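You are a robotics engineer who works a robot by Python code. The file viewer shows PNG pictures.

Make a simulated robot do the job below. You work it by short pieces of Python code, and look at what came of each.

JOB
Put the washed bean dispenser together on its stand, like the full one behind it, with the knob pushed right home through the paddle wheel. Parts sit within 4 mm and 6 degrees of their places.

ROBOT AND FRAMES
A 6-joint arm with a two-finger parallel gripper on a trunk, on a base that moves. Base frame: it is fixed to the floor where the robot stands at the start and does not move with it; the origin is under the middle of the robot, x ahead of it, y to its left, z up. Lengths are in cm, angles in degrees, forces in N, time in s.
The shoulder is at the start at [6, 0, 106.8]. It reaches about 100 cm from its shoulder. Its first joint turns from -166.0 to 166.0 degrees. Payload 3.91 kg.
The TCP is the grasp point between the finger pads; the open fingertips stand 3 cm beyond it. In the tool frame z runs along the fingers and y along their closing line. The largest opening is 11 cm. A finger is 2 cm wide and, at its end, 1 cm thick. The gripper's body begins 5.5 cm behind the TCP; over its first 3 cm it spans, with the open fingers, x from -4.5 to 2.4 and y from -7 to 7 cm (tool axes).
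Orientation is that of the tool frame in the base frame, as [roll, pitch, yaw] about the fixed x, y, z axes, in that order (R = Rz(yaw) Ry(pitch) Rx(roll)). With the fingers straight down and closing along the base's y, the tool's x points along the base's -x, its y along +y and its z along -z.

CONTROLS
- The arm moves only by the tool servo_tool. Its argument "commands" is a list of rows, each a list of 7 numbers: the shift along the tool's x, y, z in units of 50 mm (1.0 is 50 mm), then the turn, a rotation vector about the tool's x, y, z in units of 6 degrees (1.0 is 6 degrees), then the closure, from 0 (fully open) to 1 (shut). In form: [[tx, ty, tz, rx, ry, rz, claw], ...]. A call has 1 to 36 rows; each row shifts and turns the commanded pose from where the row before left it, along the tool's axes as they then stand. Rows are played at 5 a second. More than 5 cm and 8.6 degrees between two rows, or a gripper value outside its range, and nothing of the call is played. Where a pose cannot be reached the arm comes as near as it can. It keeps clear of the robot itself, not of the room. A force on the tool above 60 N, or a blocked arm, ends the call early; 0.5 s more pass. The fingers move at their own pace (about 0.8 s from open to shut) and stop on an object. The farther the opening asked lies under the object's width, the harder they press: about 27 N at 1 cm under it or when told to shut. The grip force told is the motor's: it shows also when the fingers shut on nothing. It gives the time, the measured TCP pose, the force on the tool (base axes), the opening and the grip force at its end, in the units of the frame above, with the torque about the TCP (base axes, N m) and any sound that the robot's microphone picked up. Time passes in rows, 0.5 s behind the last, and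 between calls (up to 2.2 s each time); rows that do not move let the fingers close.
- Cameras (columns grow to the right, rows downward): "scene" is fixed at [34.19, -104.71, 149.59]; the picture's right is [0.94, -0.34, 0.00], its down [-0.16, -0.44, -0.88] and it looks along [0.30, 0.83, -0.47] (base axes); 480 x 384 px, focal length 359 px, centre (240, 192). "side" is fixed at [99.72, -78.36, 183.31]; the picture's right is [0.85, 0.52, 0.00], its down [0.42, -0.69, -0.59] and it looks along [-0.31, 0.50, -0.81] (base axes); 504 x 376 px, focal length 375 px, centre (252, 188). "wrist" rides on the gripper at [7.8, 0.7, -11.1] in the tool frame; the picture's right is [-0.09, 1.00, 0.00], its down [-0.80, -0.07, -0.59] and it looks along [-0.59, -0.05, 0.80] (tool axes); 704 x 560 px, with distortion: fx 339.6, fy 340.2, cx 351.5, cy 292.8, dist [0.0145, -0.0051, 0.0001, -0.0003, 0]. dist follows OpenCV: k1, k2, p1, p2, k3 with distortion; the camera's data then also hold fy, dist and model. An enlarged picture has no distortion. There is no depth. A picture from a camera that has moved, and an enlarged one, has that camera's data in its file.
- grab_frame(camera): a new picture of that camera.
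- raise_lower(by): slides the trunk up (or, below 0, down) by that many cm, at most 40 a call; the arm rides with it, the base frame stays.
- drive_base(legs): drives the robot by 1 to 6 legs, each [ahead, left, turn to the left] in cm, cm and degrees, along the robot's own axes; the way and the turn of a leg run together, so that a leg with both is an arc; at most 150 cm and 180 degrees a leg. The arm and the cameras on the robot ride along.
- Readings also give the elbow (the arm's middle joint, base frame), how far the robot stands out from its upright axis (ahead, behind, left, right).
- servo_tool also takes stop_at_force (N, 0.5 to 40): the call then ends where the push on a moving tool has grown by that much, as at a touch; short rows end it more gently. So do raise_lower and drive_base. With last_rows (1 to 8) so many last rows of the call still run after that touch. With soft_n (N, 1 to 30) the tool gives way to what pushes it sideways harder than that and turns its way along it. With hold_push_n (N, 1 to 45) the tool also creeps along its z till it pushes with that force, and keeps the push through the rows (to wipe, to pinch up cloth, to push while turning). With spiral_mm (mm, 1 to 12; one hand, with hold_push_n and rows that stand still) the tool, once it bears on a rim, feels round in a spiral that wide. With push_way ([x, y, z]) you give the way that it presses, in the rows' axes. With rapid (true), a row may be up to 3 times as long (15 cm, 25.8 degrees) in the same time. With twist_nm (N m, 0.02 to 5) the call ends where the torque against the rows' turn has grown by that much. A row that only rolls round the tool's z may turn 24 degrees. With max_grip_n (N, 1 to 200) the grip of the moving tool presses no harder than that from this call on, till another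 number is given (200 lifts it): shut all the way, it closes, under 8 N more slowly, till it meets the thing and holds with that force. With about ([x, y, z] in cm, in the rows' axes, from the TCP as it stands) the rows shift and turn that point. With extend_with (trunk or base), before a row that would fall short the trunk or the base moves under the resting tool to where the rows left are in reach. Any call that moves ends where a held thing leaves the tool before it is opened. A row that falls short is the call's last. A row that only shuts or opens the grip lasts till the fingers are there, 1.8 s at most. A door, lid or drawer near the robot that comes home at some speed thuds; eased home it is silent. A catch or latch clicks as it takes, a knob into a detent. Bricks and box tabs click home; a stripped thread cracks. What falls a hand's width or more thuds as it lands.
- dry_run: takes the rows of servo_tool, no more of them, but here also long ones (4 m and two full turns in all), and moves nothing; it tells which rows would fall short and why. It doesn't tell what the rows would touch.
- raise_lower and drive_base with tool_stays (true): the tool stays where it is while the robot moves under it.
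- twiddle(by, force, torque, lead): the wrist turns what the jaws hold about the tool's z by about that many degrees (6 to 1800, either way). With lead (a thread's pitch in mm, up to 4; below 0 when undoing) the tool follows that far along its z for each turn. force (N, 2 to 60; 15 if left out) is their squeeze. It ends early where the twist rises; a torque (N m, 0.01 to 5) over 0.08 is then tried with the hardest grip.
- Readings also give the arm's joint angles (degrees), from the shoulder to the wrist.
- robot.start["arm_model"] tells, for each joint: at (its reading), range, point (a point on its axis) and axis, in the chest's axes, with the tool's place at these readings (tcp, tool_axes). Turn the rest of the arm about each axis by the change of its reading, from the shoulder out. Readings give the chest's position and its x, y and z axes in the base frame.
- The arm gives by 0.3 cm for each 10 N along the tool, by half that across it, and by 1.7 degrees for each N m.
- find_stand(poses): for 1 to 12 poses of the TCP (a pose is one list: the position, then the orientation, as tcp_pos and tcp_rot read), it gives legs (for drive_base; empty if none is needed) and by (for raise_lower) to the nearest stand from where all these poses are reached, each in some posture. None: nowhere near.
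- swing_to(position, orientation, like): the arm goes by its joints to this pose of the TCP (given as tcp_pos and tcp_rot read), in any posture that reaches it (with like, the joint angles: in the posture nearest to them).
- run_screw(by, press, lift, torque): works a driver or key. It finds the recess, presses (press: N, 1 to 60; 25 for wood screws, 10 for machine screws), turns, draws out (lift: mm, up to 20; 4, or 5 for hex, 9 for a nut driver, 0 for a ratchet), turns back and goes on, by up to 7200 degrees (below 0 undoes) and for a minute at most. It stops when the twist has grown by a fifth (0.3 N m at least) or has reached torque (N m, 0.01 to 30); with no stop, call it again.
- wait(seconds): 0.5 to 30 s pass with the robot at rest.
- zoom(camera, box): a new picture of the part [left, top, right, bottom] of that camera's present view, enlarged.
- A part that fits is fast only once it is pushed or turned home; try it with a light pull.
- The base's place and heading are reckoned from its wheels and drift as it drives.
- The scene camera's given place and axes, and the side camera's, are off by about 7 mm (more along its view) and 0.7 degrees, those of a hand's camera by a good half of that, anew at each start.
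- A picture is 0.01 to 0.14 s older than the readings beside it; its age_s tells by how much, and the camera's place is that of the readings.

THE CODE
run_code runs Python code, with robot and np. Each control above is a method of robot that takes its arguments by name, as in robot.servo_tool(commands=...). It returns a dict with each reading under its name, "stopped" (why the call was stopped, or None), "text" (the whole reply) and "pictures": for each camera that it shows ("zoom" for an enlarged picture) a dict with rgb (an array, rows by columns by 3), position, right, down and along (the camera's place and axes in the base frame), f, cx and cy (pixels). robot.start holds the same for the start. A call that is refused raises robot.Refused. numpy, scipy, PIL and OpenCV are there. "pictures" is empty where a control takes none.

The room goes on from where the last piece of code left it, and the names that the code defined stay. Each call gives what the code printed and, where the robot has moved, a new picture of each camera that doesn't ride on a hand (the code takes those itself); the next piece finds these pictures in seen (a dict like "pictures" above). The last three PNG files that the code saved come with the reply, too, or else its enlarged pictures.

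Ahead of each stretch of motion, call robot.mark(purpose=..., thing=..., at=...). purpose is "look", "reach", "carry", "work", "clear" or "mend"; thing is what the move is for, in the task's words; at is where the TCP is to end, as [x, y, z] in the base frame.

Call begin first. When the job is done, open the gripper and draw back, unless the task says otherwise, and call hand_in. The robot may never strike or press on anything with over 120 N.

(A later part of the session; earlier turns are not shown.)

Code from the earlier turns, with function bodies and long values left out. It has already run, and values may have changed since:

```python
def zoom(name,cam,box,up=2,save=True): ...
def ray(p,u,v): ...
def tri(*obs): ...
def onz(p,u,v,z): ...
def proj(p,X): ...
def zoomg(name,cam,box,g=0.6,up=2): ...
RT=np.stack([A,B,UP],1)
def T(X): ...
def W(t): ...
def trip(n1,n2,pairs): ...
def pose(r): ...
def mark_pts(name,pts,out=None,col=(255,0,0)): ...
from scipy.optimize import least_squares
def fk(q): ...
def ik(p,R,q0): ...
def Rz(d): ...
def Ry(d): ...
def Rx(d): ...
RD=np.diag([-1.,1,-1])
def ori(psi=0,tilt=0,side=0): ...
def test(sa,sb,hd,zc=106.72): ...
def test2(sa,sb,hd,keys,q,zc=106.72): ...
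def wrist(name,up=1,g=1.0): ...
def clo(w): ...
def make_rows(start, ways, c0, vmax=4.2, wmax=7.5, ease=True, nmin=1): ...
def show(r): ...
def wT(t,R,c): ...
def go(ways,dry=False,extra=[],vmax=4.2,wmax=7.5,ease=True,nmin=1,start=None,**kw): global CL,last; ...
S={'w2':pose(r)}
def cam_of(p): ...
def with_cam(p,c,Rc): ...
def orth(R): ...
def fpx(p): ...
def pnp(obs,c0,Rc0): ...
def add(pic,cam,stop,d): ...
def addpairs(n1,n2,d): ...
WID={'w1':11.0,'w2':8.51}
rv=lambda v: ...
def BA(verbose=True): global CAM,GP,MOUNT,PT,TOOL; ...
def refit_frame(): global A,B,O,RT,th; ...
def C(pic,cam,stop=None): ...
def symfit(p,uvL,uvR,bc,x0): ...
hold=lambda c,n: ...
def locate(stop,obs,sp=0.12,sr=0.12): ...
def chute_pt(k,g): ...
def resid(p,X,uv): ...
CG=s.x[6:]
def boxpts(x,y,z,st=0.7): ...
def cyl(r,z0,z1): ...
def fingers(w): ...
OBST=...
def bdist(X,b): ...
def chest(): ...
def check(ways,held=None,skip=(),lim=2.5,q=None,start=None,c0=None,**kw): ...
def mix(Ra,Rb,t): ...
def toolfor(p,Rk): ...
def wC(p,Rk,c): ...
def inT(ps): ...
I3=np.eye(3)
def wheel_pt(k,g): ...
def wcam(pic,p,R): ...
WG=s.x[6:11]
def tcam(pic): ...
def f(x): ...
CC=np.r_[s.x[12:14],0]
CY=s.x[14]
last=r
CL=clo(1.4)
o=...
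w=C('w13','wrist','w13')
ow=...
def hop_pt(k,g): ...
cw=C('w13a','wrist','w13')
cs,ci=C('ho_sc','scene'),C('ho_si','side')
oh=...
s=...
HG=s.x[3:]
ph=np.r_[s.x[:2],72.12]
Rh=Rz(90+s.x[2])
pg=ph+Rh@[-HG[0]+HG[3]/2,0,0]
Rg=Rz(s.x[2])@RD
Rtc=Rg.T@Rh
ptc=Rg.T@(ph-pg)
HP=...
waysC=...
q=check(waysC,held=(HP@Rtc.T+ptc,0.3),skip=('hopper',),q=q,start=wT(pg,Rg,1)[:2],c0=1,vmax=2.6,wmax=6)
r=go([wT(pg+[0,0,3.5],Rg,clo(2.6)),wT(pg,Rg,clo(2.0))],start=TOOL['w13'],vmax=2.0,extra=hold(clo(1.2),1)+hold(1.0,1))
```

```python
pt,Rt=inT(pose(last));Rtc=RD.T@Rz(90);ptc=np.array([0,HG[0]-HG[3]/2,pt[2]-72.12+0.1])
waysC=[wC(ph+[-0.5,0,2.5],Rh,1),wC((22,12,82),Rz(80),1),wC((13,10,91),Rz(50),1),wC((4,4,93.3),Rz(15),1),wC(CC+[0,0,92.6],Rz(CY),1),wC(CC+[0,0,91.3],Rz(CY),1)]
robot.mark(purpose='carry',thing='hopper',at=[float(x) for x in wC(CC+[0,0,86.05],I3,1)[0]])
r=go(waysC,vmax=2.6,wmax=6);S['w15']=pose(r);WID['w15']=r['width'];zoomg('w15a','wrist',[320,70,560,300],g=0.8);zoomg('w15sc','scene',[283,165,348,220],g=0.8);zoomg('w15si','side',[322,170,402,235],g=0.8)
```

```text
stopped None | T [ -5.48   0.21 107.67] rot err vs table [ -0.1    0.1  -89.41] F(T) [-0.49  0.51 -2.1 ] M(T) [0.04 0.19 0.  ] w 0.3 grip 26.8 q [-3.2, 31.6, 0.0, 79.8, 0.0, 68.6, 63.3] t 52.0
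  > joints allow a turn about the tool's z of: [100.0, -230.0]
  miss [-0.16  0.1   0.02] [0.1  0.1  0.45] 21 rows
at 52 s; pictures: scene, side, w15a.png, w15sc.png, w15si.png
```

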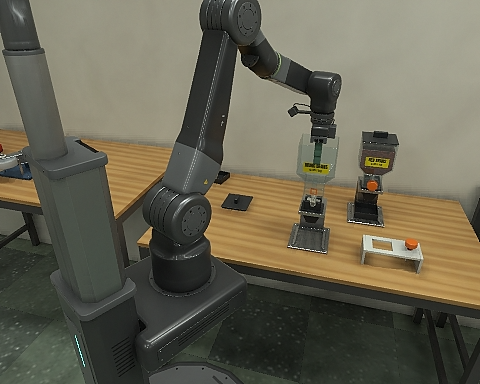

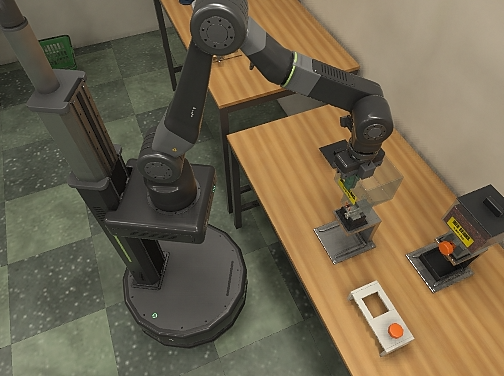

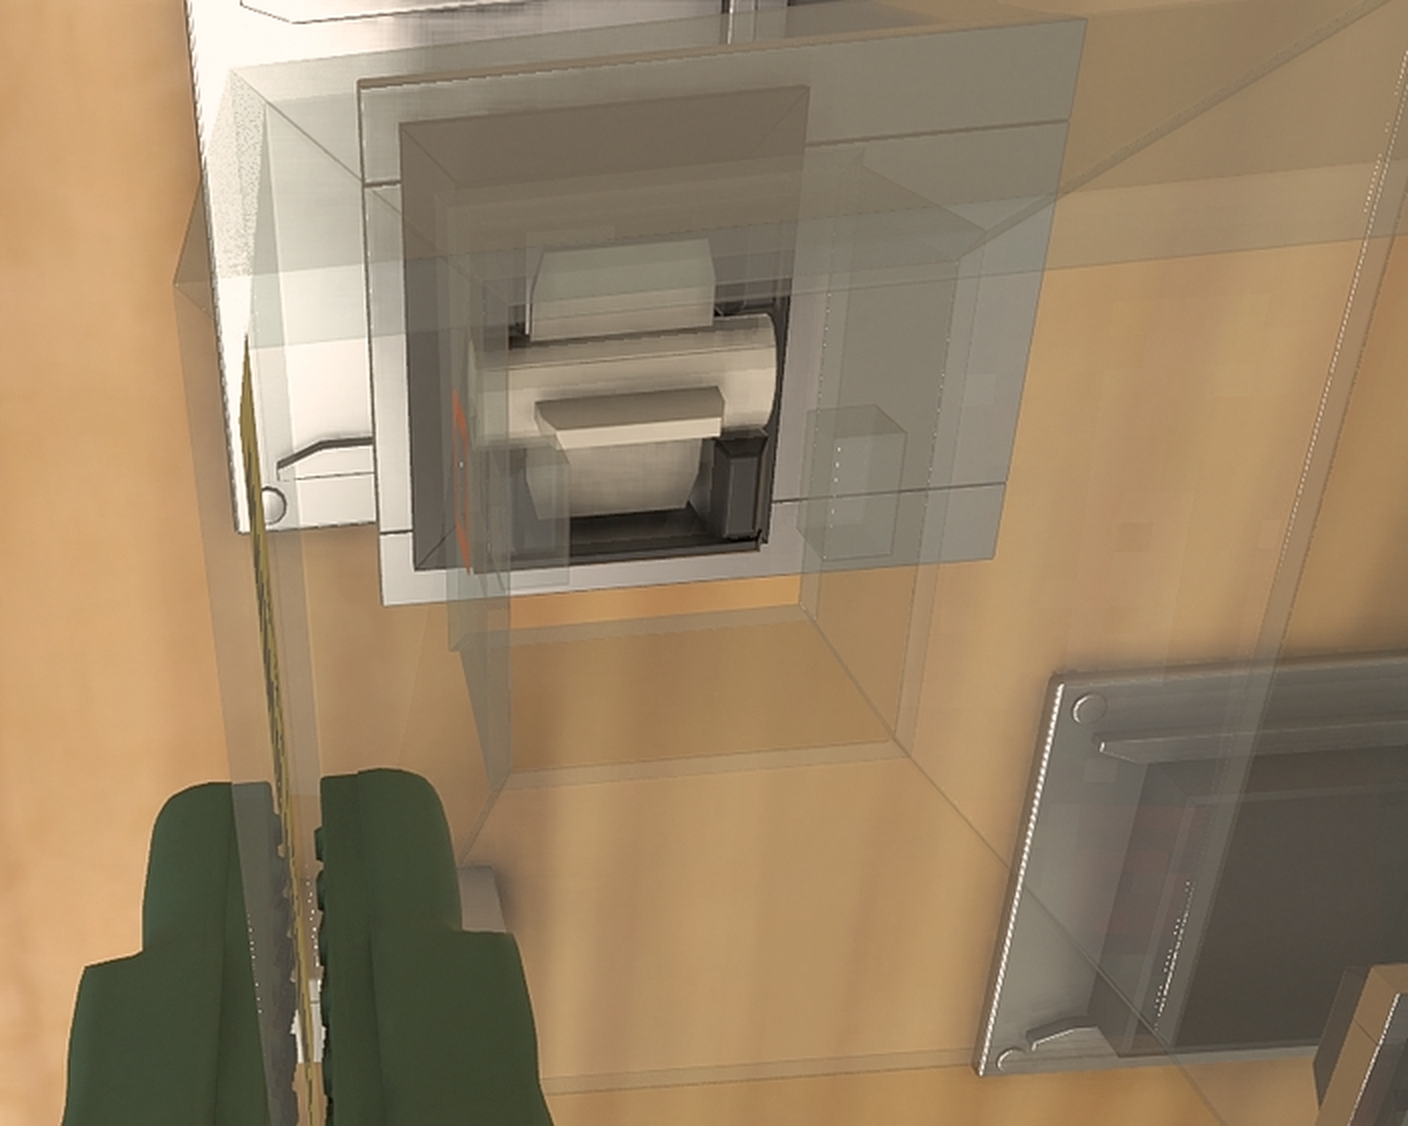

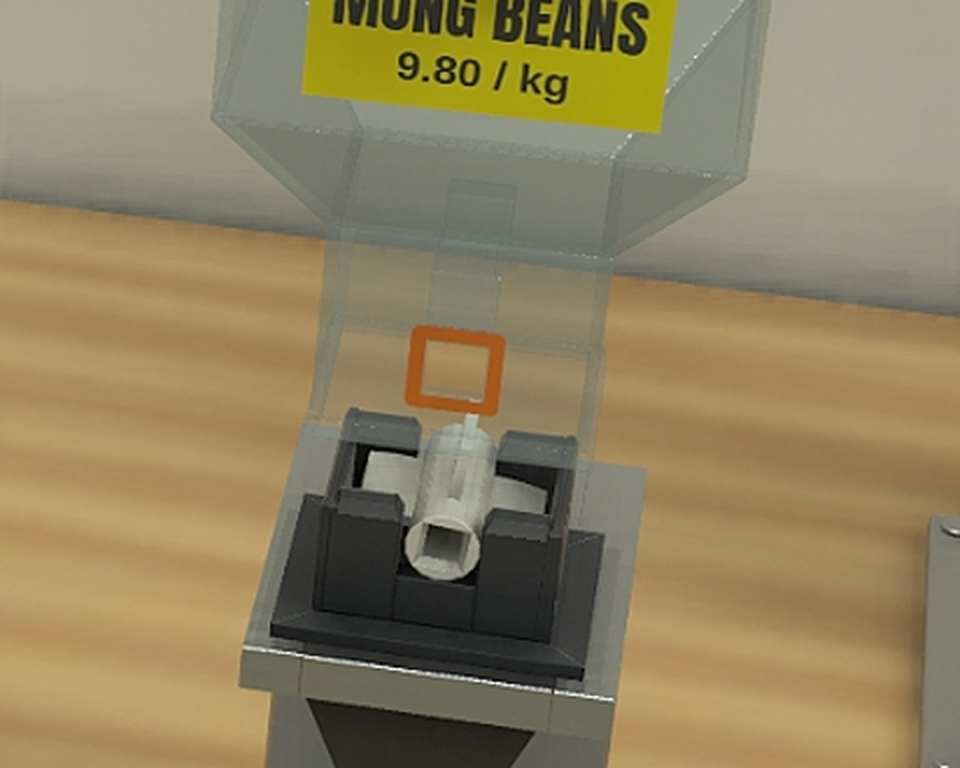

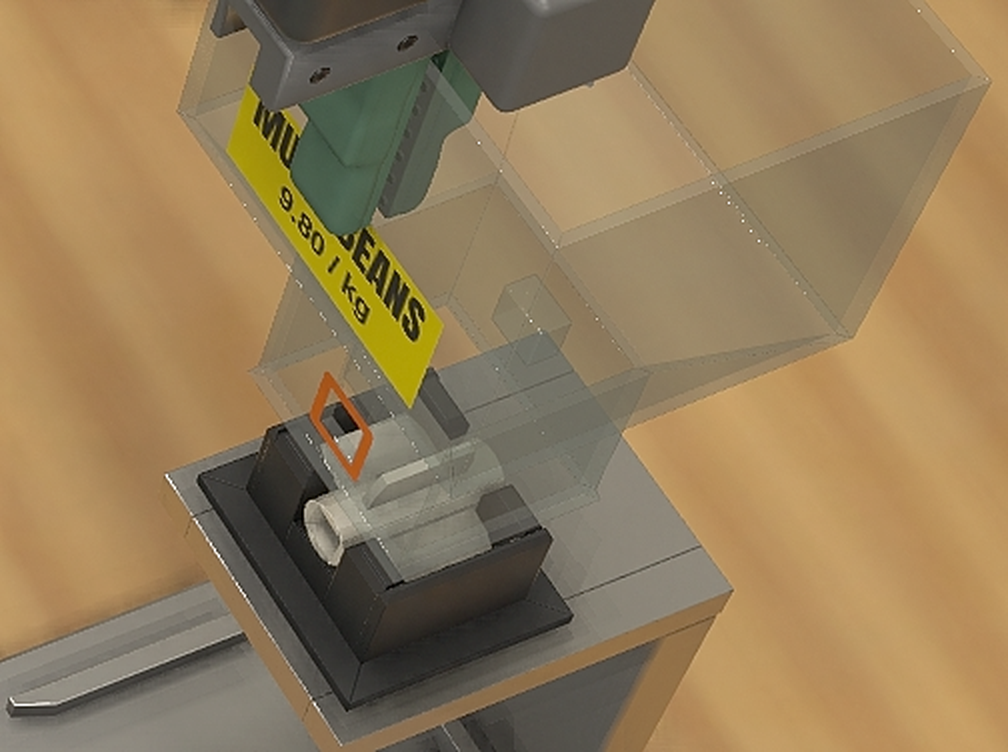

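```python
cs,ci=C('w15sc','scene'),C('w15si','side');pt,Rt=inT(S['w15'])
ow=[(('t',-1,1),(173,286)),(('m',-1,1),(231,69)),(('b',-1,-1),(448,652)),(('ni',1,1),(960,262)),(('ni',1,-1),(893,739)),(('ni',-1,-1),(511,773))]
of=[(cs,('m',-1,1),(211,118)),(cs,('m',-1,-1),(747,180)),(ci,('m',-1,1),(177,112)),(ci,('m',1,-1),(852,337)),(ci,('t',1,-1),(991,80)),(ci,('t',-1,-1),(558,247)),(ci,('b',-1,1),(248,371)),(ci,('b',1,-1),(599,497))]
os_=[(T(PT['top_FL']),(359,85)),(T(PT['top_BL']),(1087,22)),(T(PT['top_BR']),(994,558)),(T(PT['top_FR']),(383,606))]+[(CC+[0,0,85.65]+Rz(CY)@chute_pt(k,CG),uv) for k,uv in[(('f1',-1,1),(400,124)),(('f1',1,1),(810,87)),(('f1',-1,-1),(414,570))]]
def f(x):
    p,R=pt+x[6:9],rv(x[9:12])@Rt;Rk=rv(x[3:6]);cw=wcam('w15a',p,R);hole=x[:3]+Rk@[-3.02,0,x[12]]
    return np.concatenate([resid(cw,x[:3]+Rk@hop_pt(k,HG),uv)/0.04 for k,uv in ow]+[resid(c_,x[:3]+Rk@hop_pt(k,HG),uv)/0.05 for c_,k,uv in of]+[resid(cs,hole,(455,371))/0.03,resid(ci,hole,(341,426))/0.03]+[resid(cw,X,uv)/0.03 for X,uv in os_]+[x[6:9]/0.12,x[9:12]/0.15])
s=least_squares(f,np.r_[0,0,91.3,np.zeros(9),2.2],loss='soft_l1');print('hopper',s.x[:6],'tool d',s.x[6:12],'hole z',s.x[12],np.abs(s.fun).max())
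print('hole',tri((cs,455,371),(ci,341,426)))
pt,Rt=pt+s.x[6:9],rv(s.x[9:12])@Rt;TOOL['w15']=(W(pt),RT@Rt);ptc=Rt.T@(s.x[:3]-pt);Rtc=Rt.T@rv(s.x[3:6]);print(ptc);HZ=s.x[12]
```

```text
hopper [-0.11  0.22 91.31 -0.07 -0.09  0.67] tool d [ 0.03 -0.12  0.05  0.02 -0.1   0.1 ] hole z 2.226131357508671 3.156576852665722
hole (array([-3.06,  0.19, 93.48]), np.float64(0.014535006017301805))
[ 0.02  5.34 16.41]
at 52 s; pictures: none, as the robot has not moved
```

```python
robot.mark(purpose='carry',thing='hopper',at=[float(x) for x in wC(CC+[0,0,86.05],I3,1)[0]])
r=go([wC(CC+[0,0,90.3],Rz(CY),1),wC(CC+[0,0,85.88],Rz(CY),1)],start=TOOL['w15'],vmax=0.48,stop_at_force=5)
S['w16']=pose(r);WID['w16']=r['width'];zoomg('w16a','wrist',[340,80,540,260],g=0.8);zoomg('w16sc','scene',[290,182,338,222],g=0.8);zoomg('w16si','side',[328,190,386,236],g=0.8)
```

```text
stopped stopped in row 13: the force on the tool changed by as much as was asked; the commanded pose now lies on the row's line, as far along as the tool got | T [ -5.29   0.1  102.47] rot err vs table [  0.3    0.2  -90.01] F(T) [ 0.26 -1.04 -0.4 ] M(T) [-0.07  0.08 -0.02] w 0.3 grip 27.1 q [-3.1, 35.5, 0.0, 83.2, 0.2, 61.0, 63.6] t 55.2
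  > joints allow a turn about the tool's z of: [100.0, -230.0]
  > stopped in row 13: the force on the tool changed by as much as was asked; the commanded pose now lies on the row's line, as far along as the tool got
  miss [0.01 0.07 0.17] [ 0.02 -0.39 -0.18] 13 rows
at 55 s; pictures: scene, side, w16a.png, w16sc.png, w16si.png
```

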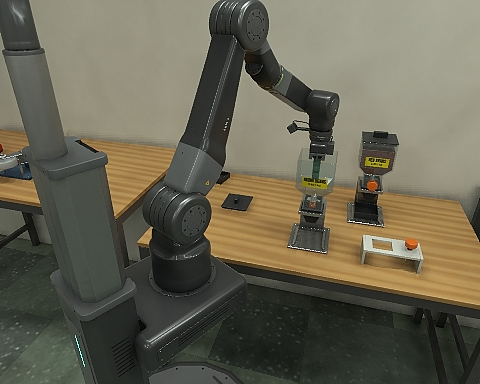

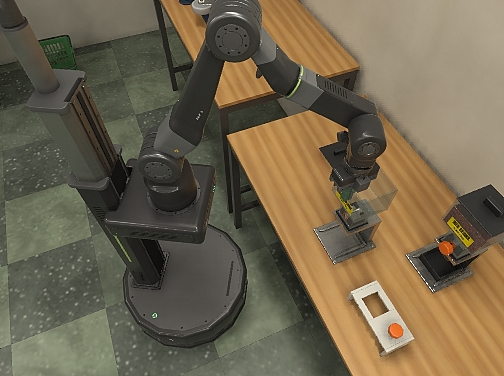

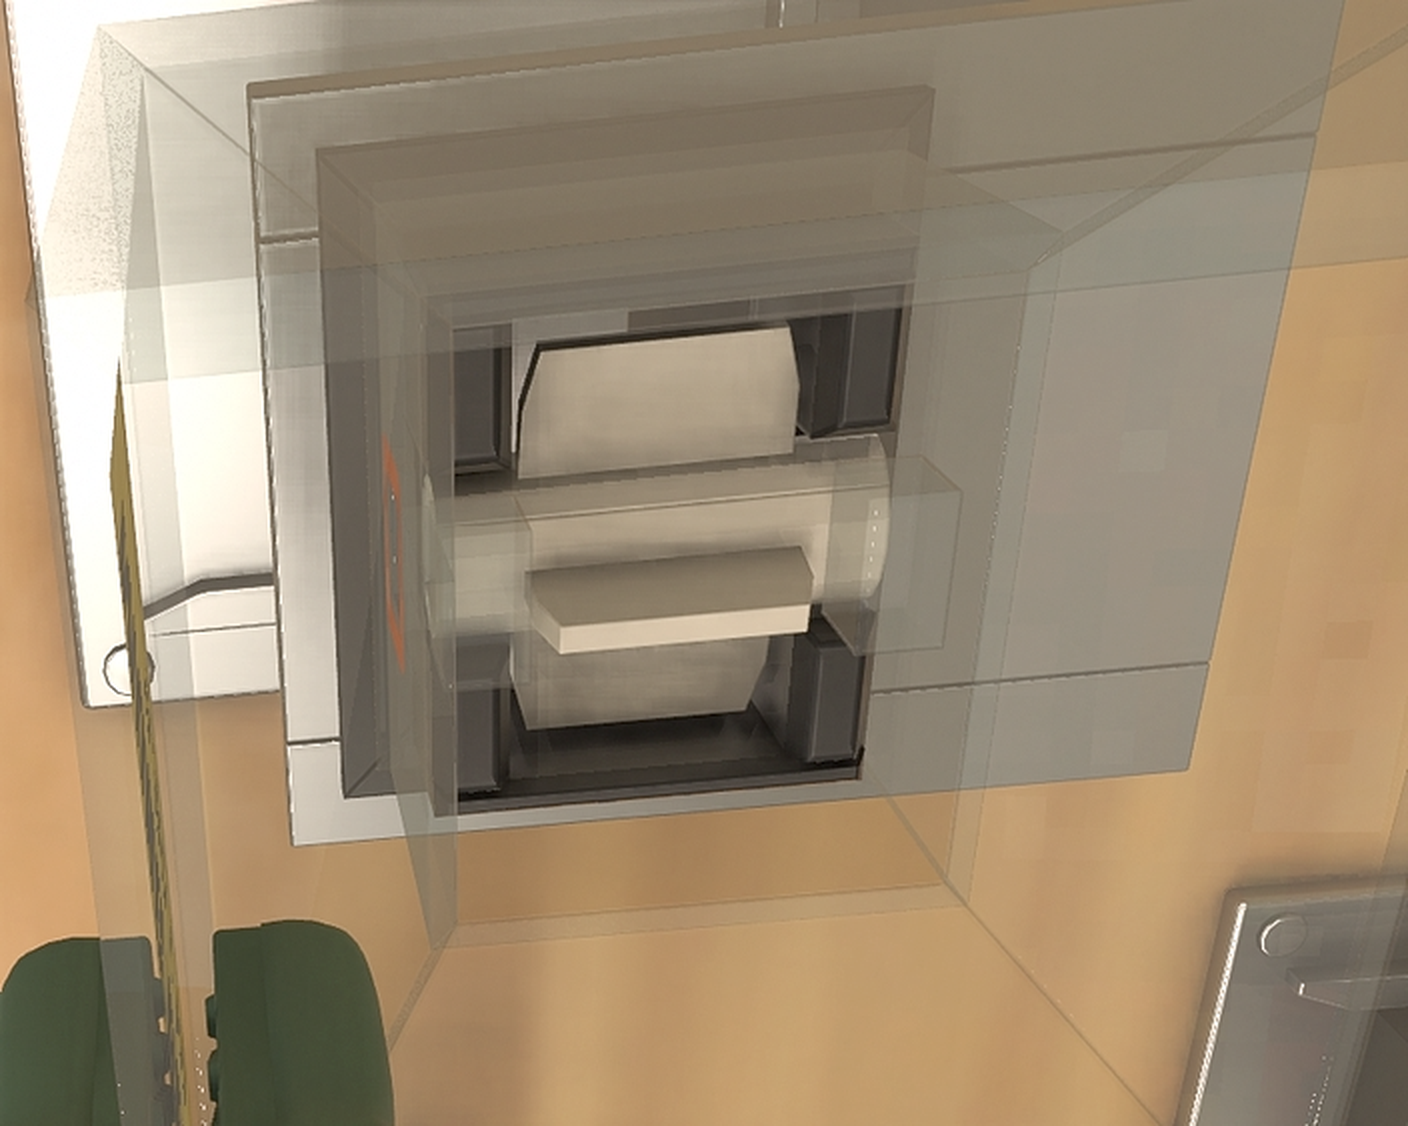

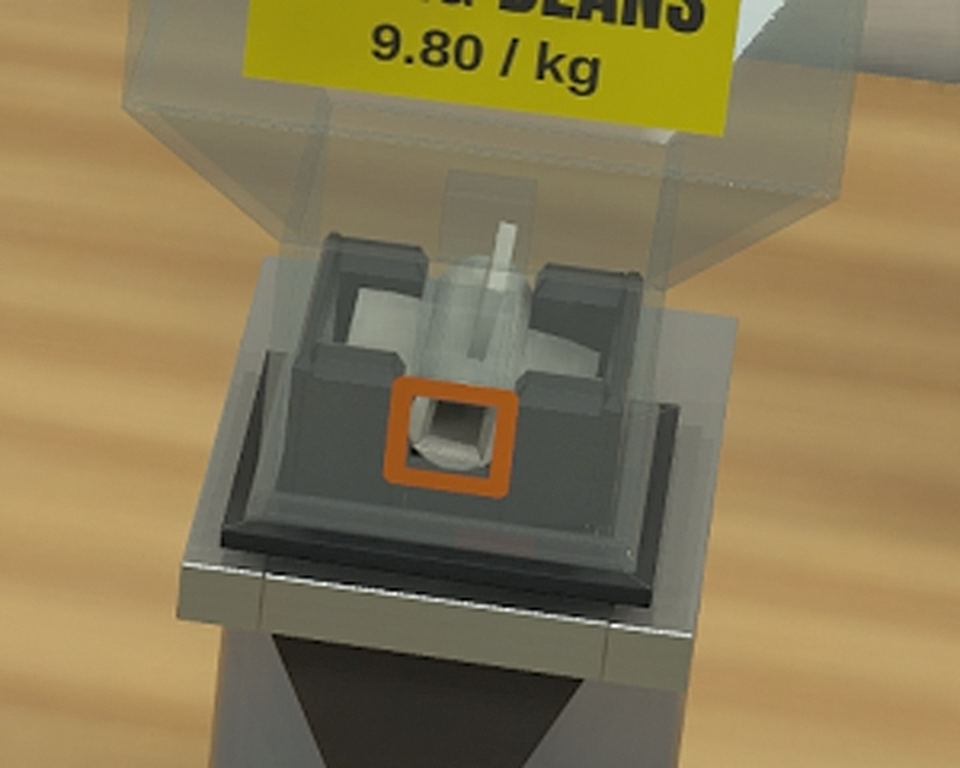

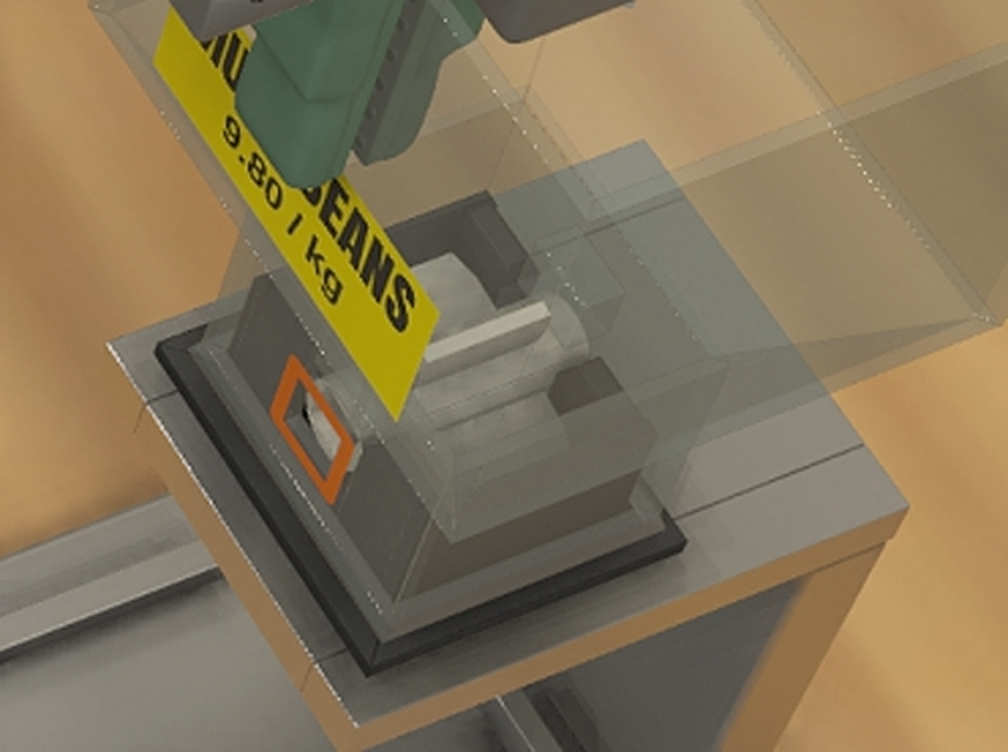

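```python
del OBST['hopper'];OBST['neck']=((-3,3),(-3.3,3.5),(86,92));OBST['funnel']=((-4.3,4.3),(-4.6,4.8),(93,95.3))
OBST.update({'hF':((-5.5,-5.2),(-5.9,6.1),(95.2,105.1)),'hB':((5.2,5.5),(-5.9,6.1),(95.2,105.1)),'hL':((-5.5,5.5),(5.8,6.1),(95.2,105.1)),'hR':((-5.5,5.5),(-5.9,-5.6),(95.2,105.1))})
pt,Rt=inT(pose(last));KN=np.array([-5.08,-32.43,81.02]);Rk=ori(-90)
waysK=[wT(pt+[0,0,6.8],Rt,clo(2.4)),wT((-6.5,-10,109.5),Rk,clo(4)),wT((-5.8,-28,98),Rk,clo(5.8)),wT(KN+[0,0,6],Rk,clo(5.8))]
q=check(waysK,c0=clo(2.4),vmax=3.8)
```

```text
16 rows; close: {('fing', 'hF'): (0.97, 0), ('fing', 'hR'): (1.38, 4)} 
  q end [21. 76. 31.  0. 74. 40.] max step [4. 4. 5. 0. 5. 4.] min|J5| 65.0 ik err 0.0
at 55 s; pictures: none, as the robot has not moved
```

```python
waysK=[wT(pt+[0,0,7.2],Rt,clo(2.4)),wT((-7,-10,110),Rk,clo(4)),wT((-5.8,-28,98),Rk,clo(5.8)),wT(KN+[0,0,6],Rk,clo(5.8))]
robot.mark(purpose='clear',thing='hopper',at=[float(x) for x in waysK[0][0]])
r=robot.servo_tool(commands=hold(clo(2.4),1));last=r;CL=clo(2.4);show(r)
robot.mark(purpose='reach',thing='knob',at=[float(x) for x in W(KN+[0,0,1.2])])
r=go(waysK,vmax=3.8);S['w17']=pose(r);WID['w17']=r['width'];wrist('w17',up=2,g=1.0);zoomg('w17sc','scene',[298,190,328,214],g=0.8);zoomg('w17si','side',[334,195,376,229],g=0.8)
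```

```text
stopped None | T [ -5.29  -0.06 102.37] rot err vs table [  0.3    0.2  -90.01] F(T) [ 0.57  0.41 -0.5 ] M(T) [ 0.02  0.   -0.03] w 2.39 grip 0.0 q [-3.0, 35.6, 0.0, 83.0, 0.2, 61.2, 63.5] t 56.0
  > mean force: [0.07, -0.01, -0.83]
  > joints allow a turn about the tool's z of: [100.0, -230.0]
stopped None | T [ -5.19 -32.3   87.33] rot err vs table [ -0.2    0.   -90.11] F(T) [ 0.01  0.5  -0.1 ] M(T) [-0.01  0.03 -0.04] w 5.82 grip 0.0 q [20.5, 74.7, 0.0, 31.7, -0.2, 73.7, 40.3] t 60.6
  > joints allow a turn about the tool's z of: [130.0, -210.0]
  miss [-0.11  0.13  0.31] [ 0.    0.2  -0.11] 17 rows
at 61 s; pictures: scene, side, w17.png, w17sc.png, w17si.png
```

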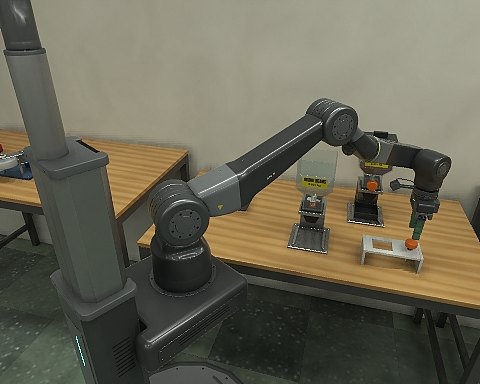

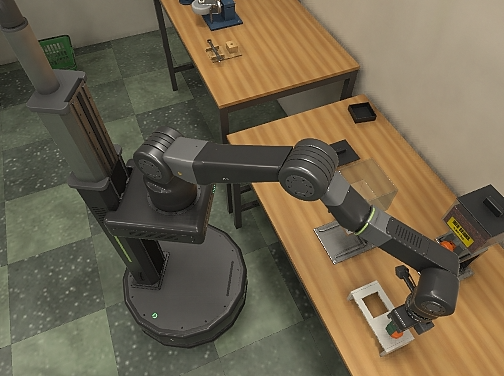

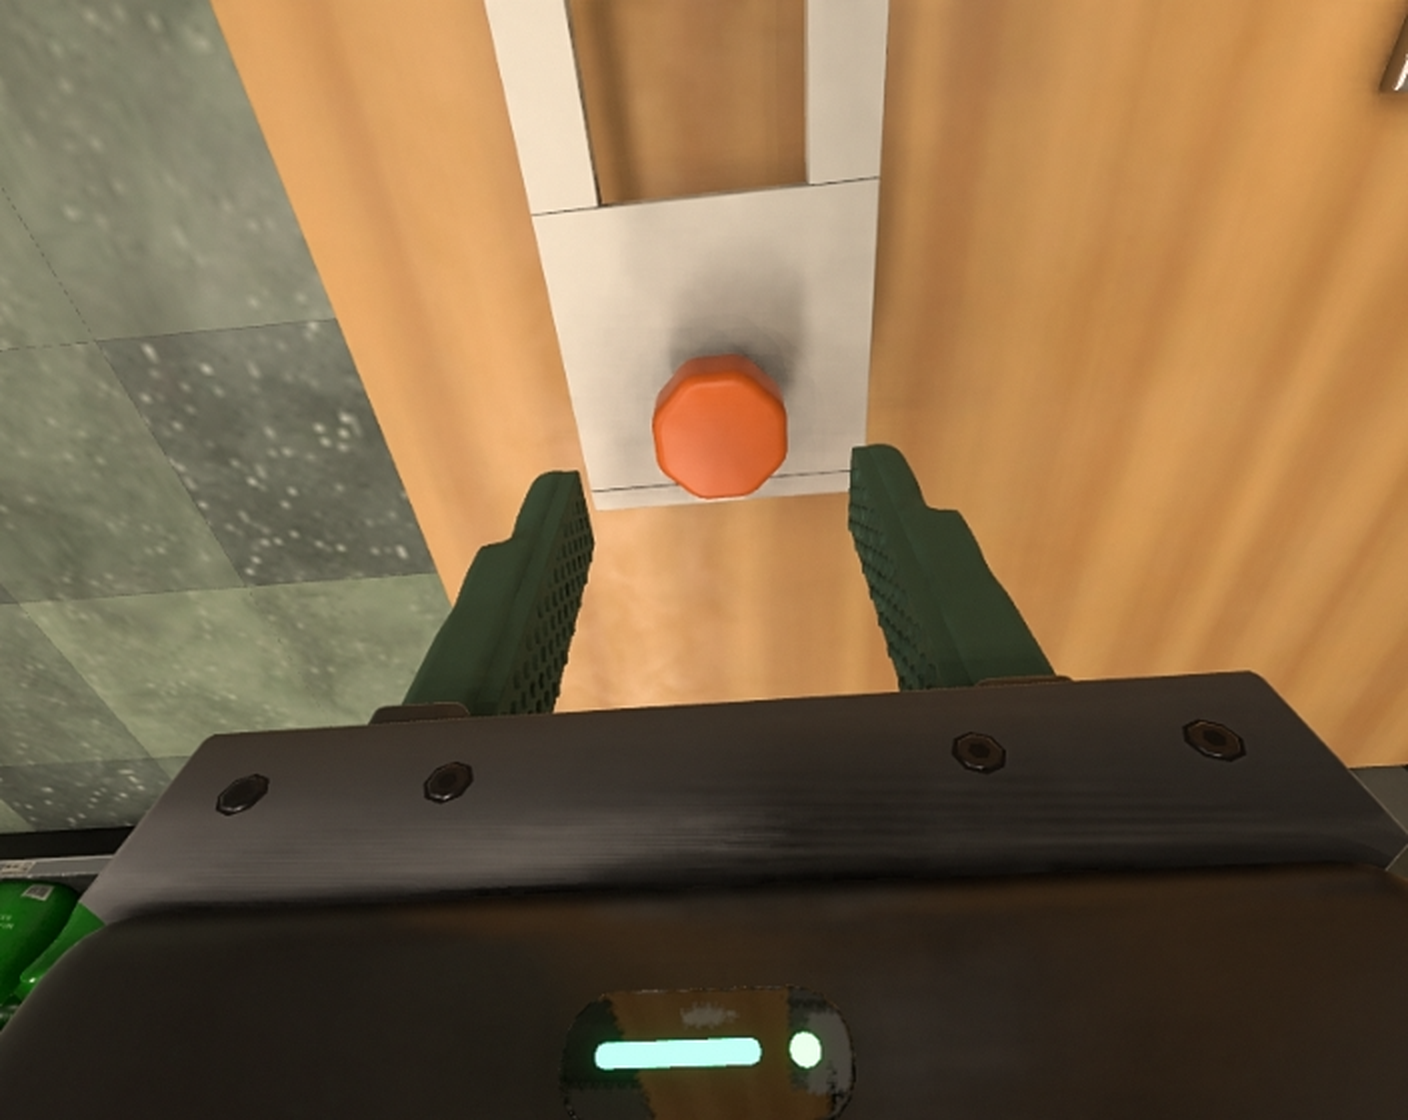

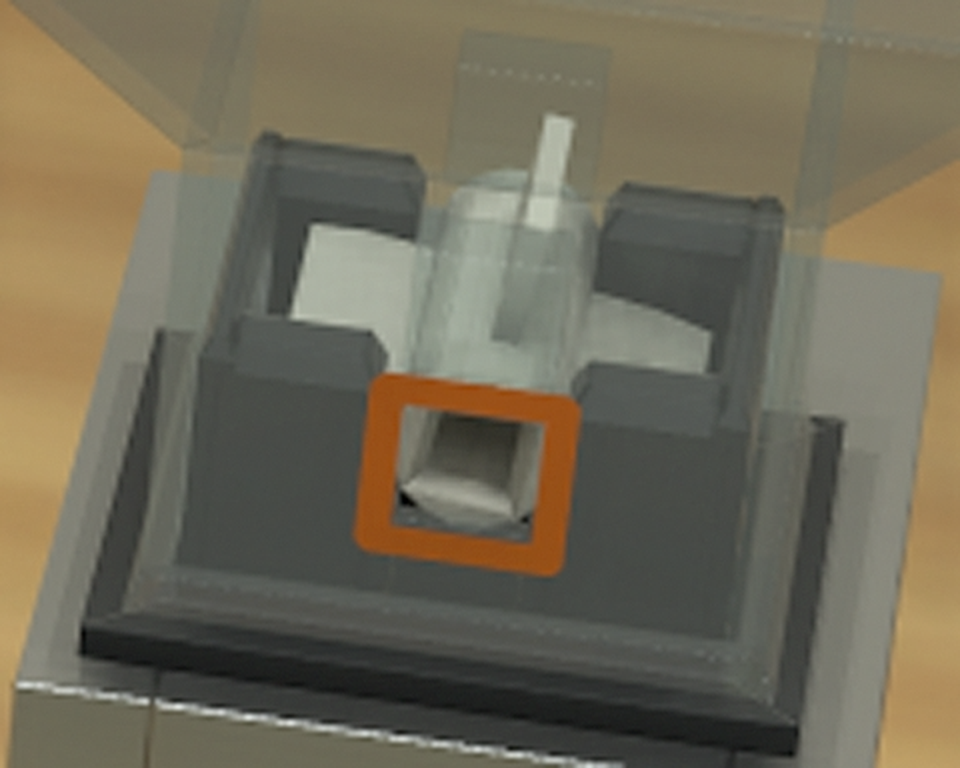

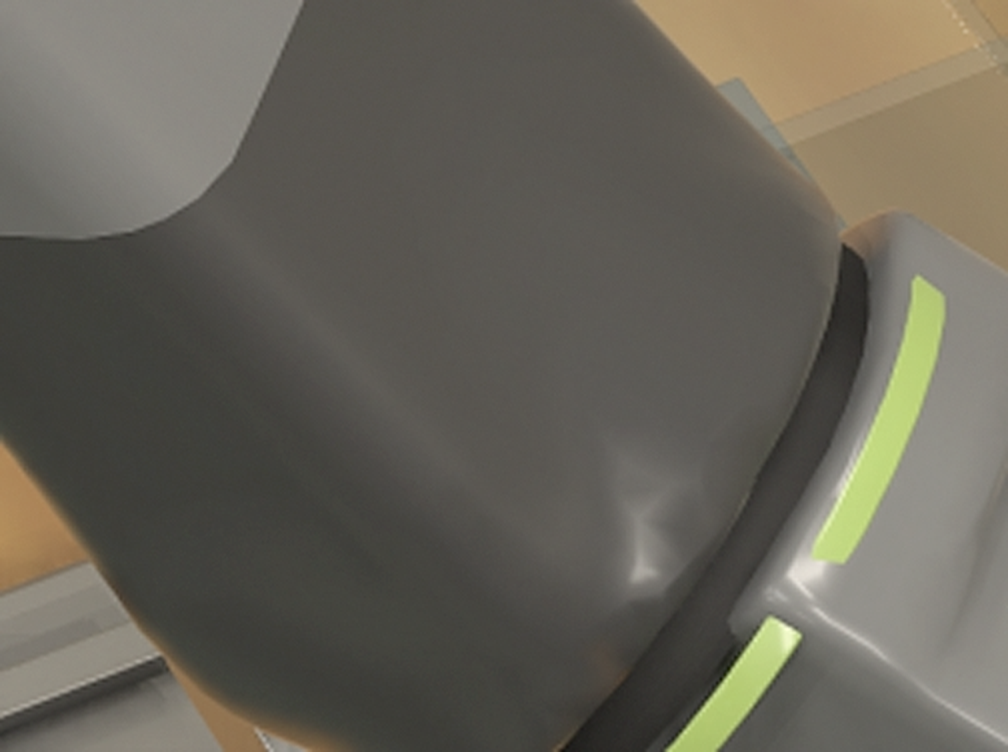

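```python
cs=C('w17sc','scene');ci=C('w16si','side')
ow=[(cs,('top',1,1,0),(546,114)),(cs,('top',1,-1,0),(574,119)),(cs,('side',1,1,1),(312,225)),(cs,('side',1,-1,1),(711,335)),(cs,('h45',-1,1,-1),(405,489)),(cs,('h45',-1,-1,-1),(516,519)),(ci,('top',1,1,0),(544,301)),(ci,('top',1,-1,0),(551,316)),(ci,('side',1,1,1),(450,253))]
s=least_squares(lambda x:np.concatenate([resid(c_,x[:3]+Rx(x[3])@wheel_pt(k,WG),uv) for c_,k,uv in ow]),[0,0,88.2,0]);print('wheel',s.x,np.abs(s.fun).max());WHEEL=s.x.copy()
print('hole',tri((cs,468,474),(ci,313,429)),'flange',onz(cs,81,624,86.07),onz(cs,800,720,86.07),onz(cs,16,683,85.65))
zoomg('w17a','wrist',[285,150,445,280],g=1.0)
```

```text
wheel [ 0.09  0.03 88.26  8.85] 0.03928398171846015
hole (array([-2.75,  0.08, 88.25]), np.float64(0.03726187555761069)) flange [-3.32  3.9  86.07] [-3.2  -3.68 86.07] [-4.03  4.47 85.65]
at 61 s; pictures: w17a.png
```

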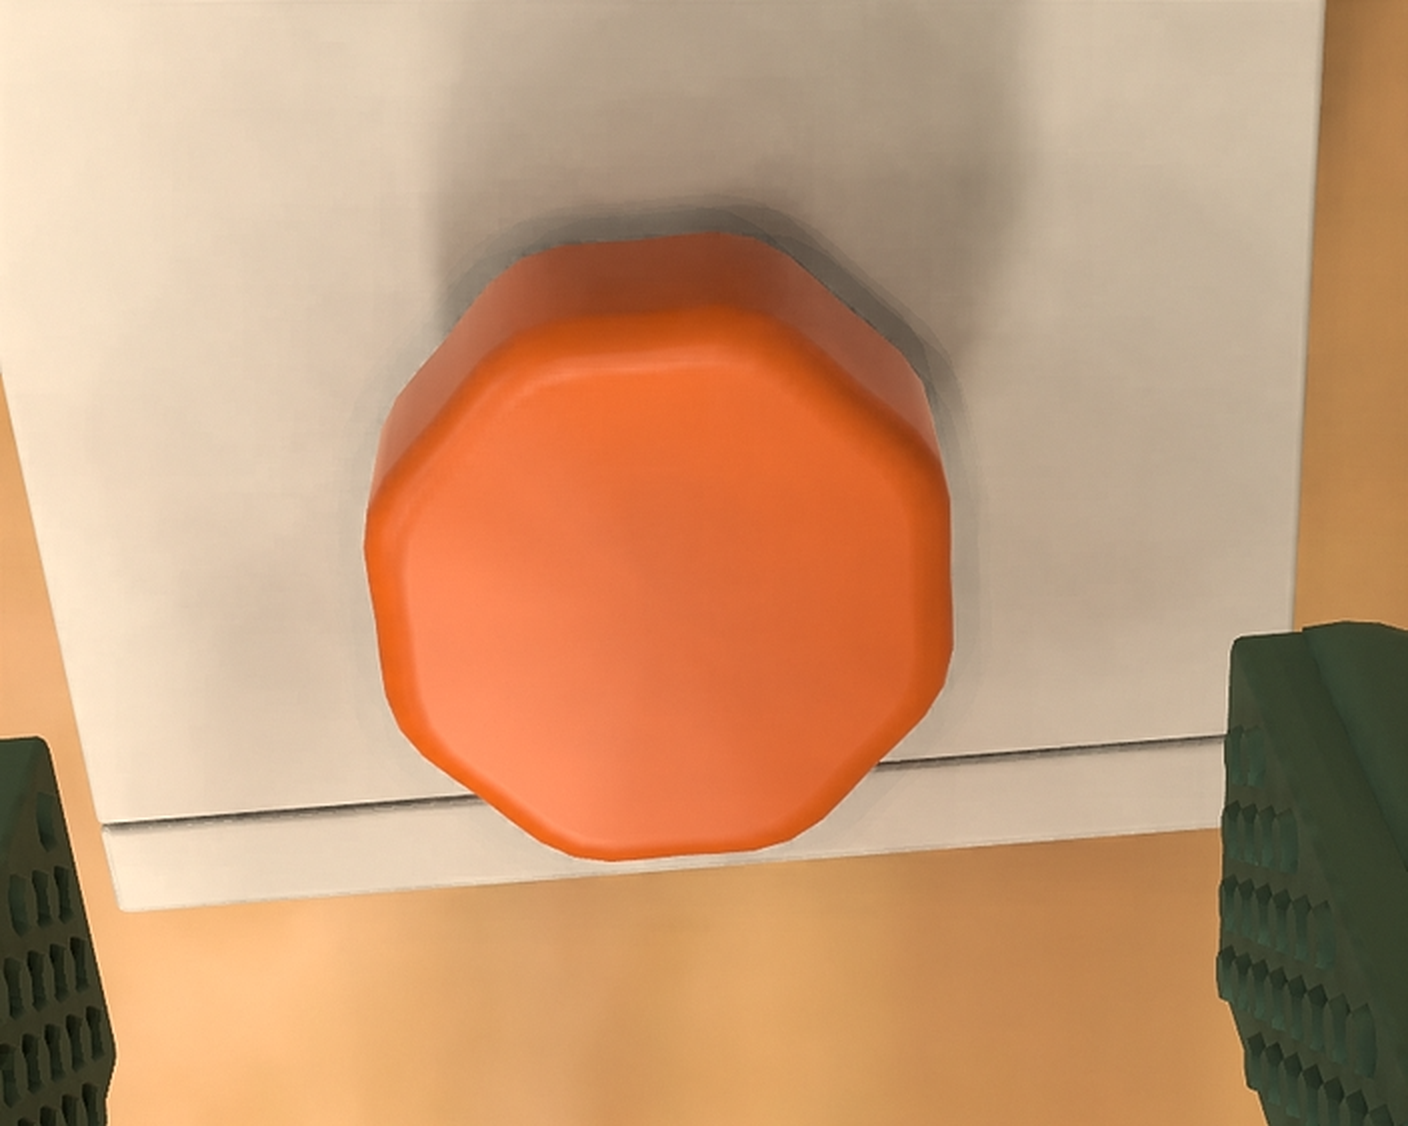

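```python
locate('w17',[('w17',(-9.48,-27,78.02),(533,215)),('w17',(-0.52,-27,78.02),(879,178)),('w17',(-7.65,-27,78.02),(600,207)),('w17',(-2.35,-27,78.02),(808,185)),('w17a','rk_FR',(120,912))])
cw=C('w17a','wrist','w17')
e=np.array([onz(cw,*uv,80.8) for uv in [(375,610),(951,575),(685,857),(645,316)]]);print(e,(e[0,0]+e[1,0])/2,(e[2,1]+e[3,1])/2)
print(onz(cw,640,238,79.7))
```

```text
w17 tool T [ -5.1  -32.22  87.41] rot [ -0.19   0.   -90.05] vs reading [0.09 0.08 0.08] res 0.03
[[ -6.8  -32.33  80.8 ]
 [ -3.2  -32.42  80.8 ]
 [ -4.99 -34.26  80.8 ]
 [ -4.96 -30.63  80.8 ]] -4.998386627945867 -32.444004798170965
[ -4.97 -30.52  79.7 ]
at 61 s; pictures: none, as the robot has not moved
```

```python
KN=np.array([-5.0,-32.43,81.02]);pg=np.array([-5.0,-32.43,82.1])
robot.mark(purpose='reach',thing='knob',at=[float(x) for x in W(pg)])
r=go([wT(pg,Rk,clo(5.0))],start=TOOL['w17'],vmax=1.7,extra=hold(clo(4.6),1)+hold(1.0,1))
S['w18']=pose(r);WID['w18']=r['width'];wrist('w18',up=2,g=1.0);zoomg('w18sc','scene',[392,222,437,272],g=0.8)
```

```text
stopped None | T [ -5.05 -32.47  81.99] rot err vs table [  0.    -0.1  -90.11] F(T) [-0.39 -0.65  0.4 ] M(T) [-0.04 -0.02  0.03] w 3.59 grip 27.0 q [20.5, 79.4, 0.0, 30.6, 0.0, 69.8, 40.3] t 63.2
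  > mean force: [0.23, -0.22, 0.37]
  > joints allow a turn about the tool's z of: [130.0, -210.0]
  miss [-0.05 -0.04 -0.11] [-0.1   0.   -0.11] 7 rows
at 63 s; pictures: scene, side, w18.png, w18sc.png
```

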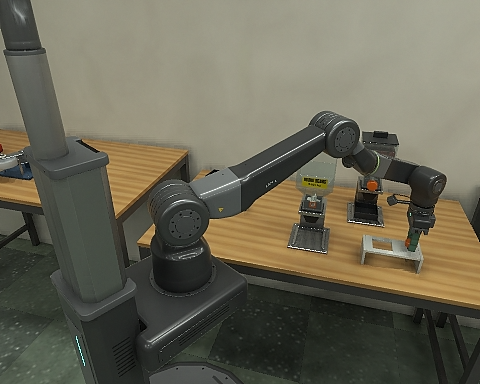

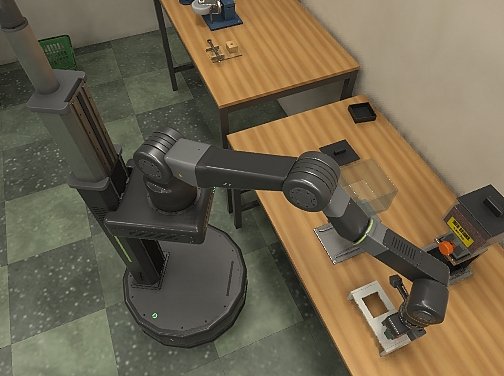

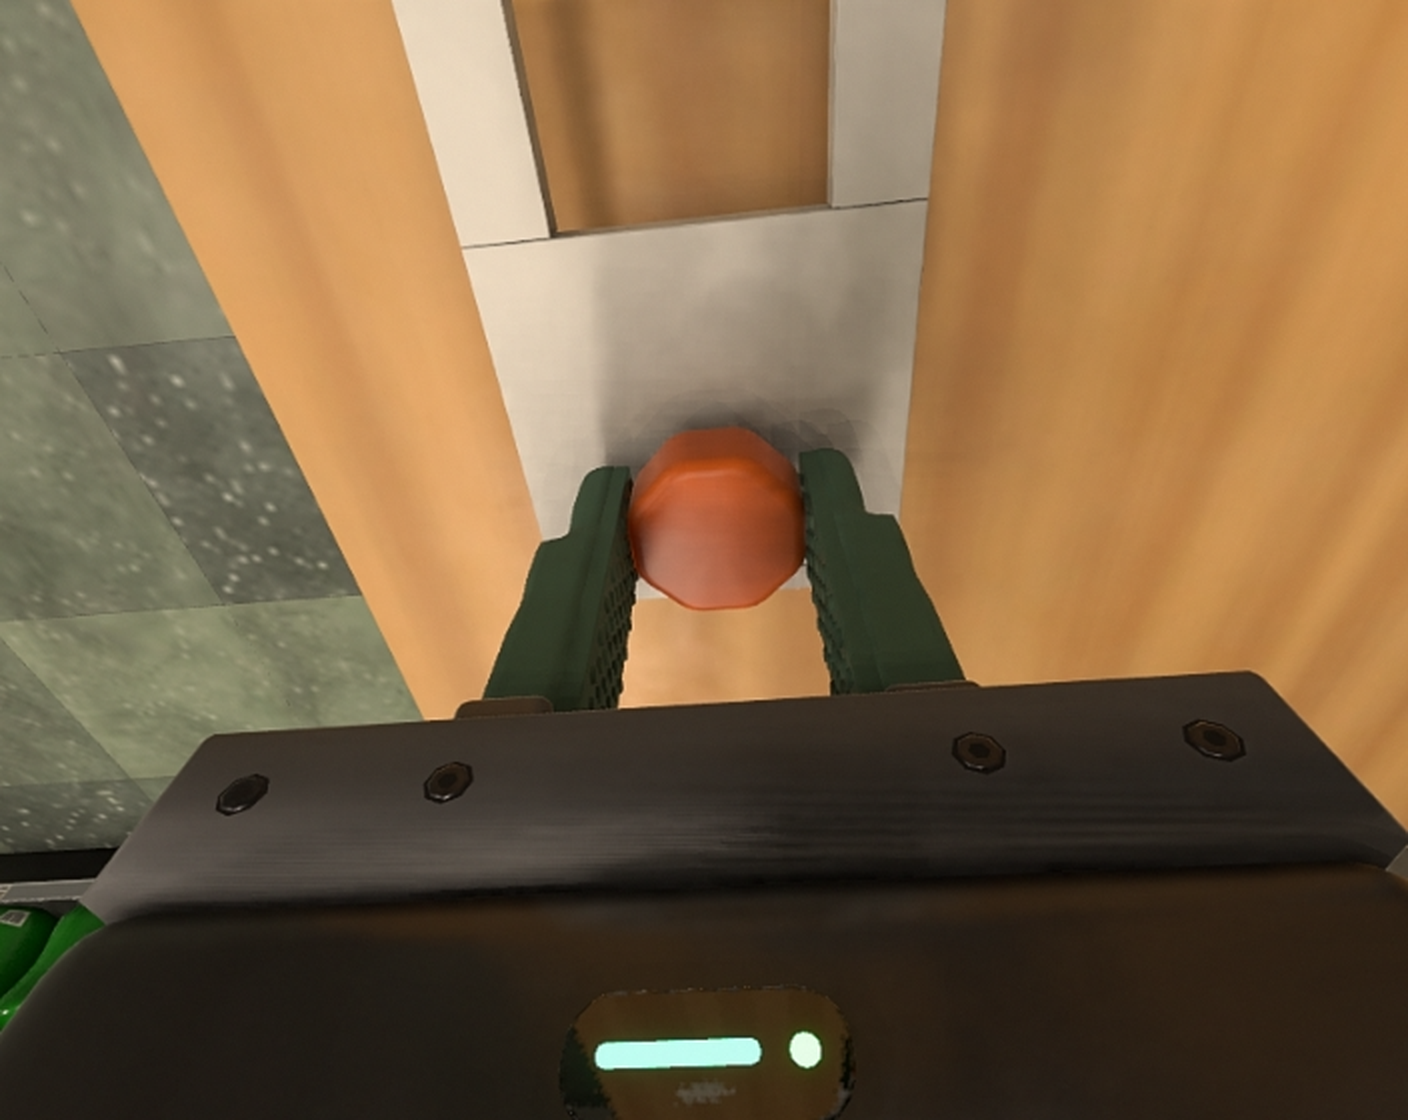

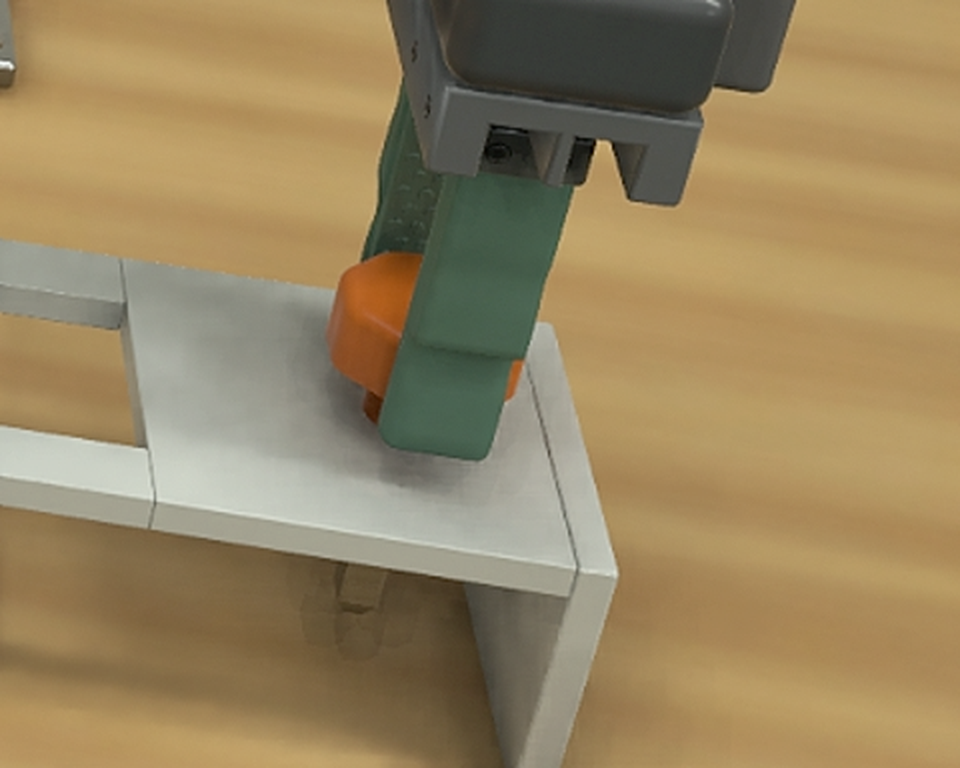

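```python
pt,Rt=inT(pose(last));RH=np.array([[0,0,1],[0,-1,0],[1,0,0.]]);Rin=Rx(WHEEL[3])@RH;AX=np.array([0,WHEEL[1],WHEEL[2]])
KB=np.r_[boxpts((-1.8,1.8),(-1.8,1.8),(1,2.5)),boxpts((-.4,.4),(-.4,.4),(2.5,9.5),.4)]
OBST.pop('knob',None)
waysC=[wT(pt+[0,0,3],Rt,1),wT(pt+[0,0,7.2],Rt,1),wT((-9,-27,93),mix(Rt,Rin,0.2),1),wT((-15,-12,92),mix(Rt,Rin,0.68),1),wT(AX+[-15.6,-1,0.4],mix(Rt,Rin,0.98),1),wT(AX+[-14,0,0],Rin,1)]
q=check(waysC,held=(KB,3.6),vmax=2.8,wmax=6.5)
q=check([wT(AX+[-6.9,0,0],Rin,1)],q=q,start=waysC[-1][:2],c0=1,vmax=1)
print(robot.dry_run(commands=make_rows(pose(last),waysC,1,2.8,6.5)+make_rows(waysC[-1][:2],[wT(AX+[-6.5,0,0],Rin,1)],1))['text'])
```

```text
24 rows; close: {('fing', 'rack'): (1.69, 0), ('held', 'table'): (1.14, 0), ('held', 'rack'): (-2.89, 0), ('held', 'neck'): (1.5, 23), ('held', 'plF'): (2.21, 23), ('held', 'chute'): (2.0, 23), ('held', 'flange'): (2.07, 23)} 
  q end [ 40.  72. 104. 110.  89.  13.] max step [2. 4. 5. 6. 4. 4.] min|J5| 71.0 ik err 0.0
9 rows; close: {('fing', 'plF'): (1.46, 8), ('fing', 'flange'): (1.17, 8), ('fing', 'neck'): (0.9, 8), ('fing', 'chute'): (1.4, 8), ('fing', 'wheelin'): (2.4, 8)} 
  q end [ 31.  71. 100. 120.  86.  17.] max step [1. 0. 1. 1. 0. 1.] min|J5| 86.0 ik err 0.0
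every row is in reach
at 63 s; pictures: scene, side
```

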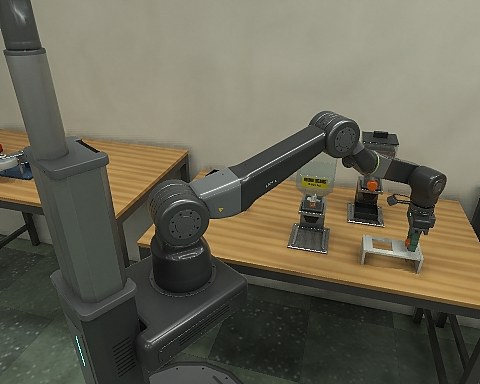

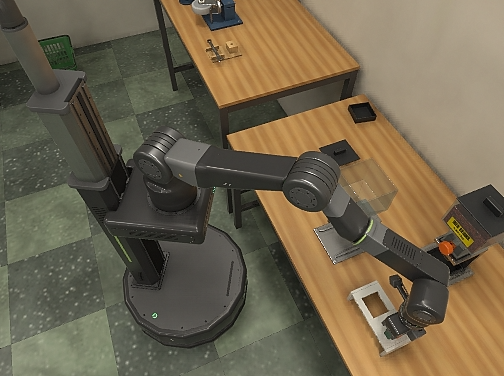

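```python
waysC[1]=wT(pt+[0,0,7.8],Rt,1)
robot.mark(purpose='carry',thing='knob',at=[float(x) for x in W(AX+[-14,0,0])])
r=go(waysC,vmax=2.8,wmax=6.5);S['w19']=pose(r);WID['w19']=r['width'];wrist('w19',up=2,g=0.8);zoomg('w19a','wrist',[280,110,440,260],g=0.8);zoomg('w19si','side',[312,195,376,245],g=0.8)
```

```text
stopped None | T [-13.91   0.12  88.25] rot err vs table [-89.6   80.8   90.39] F(T) [-0.18  0.24 -1.2 ] M(T) [ 0.01  0.04 -0.01] w 3.59 grip 26.8 q [39.9, 71.7, 0.0, 104.2, 110.8, 88.5, 12.9] t 68.4
  > joints allow a turn about the tool's z of: [160.0, -180.0]
  miss [ 0.09  0.09 -0.01] [ 0.35  0.06 -0.  ] 24 rows
at 68 s; pictures: scene, side, w19.png, w19a.png, w19si.png
```

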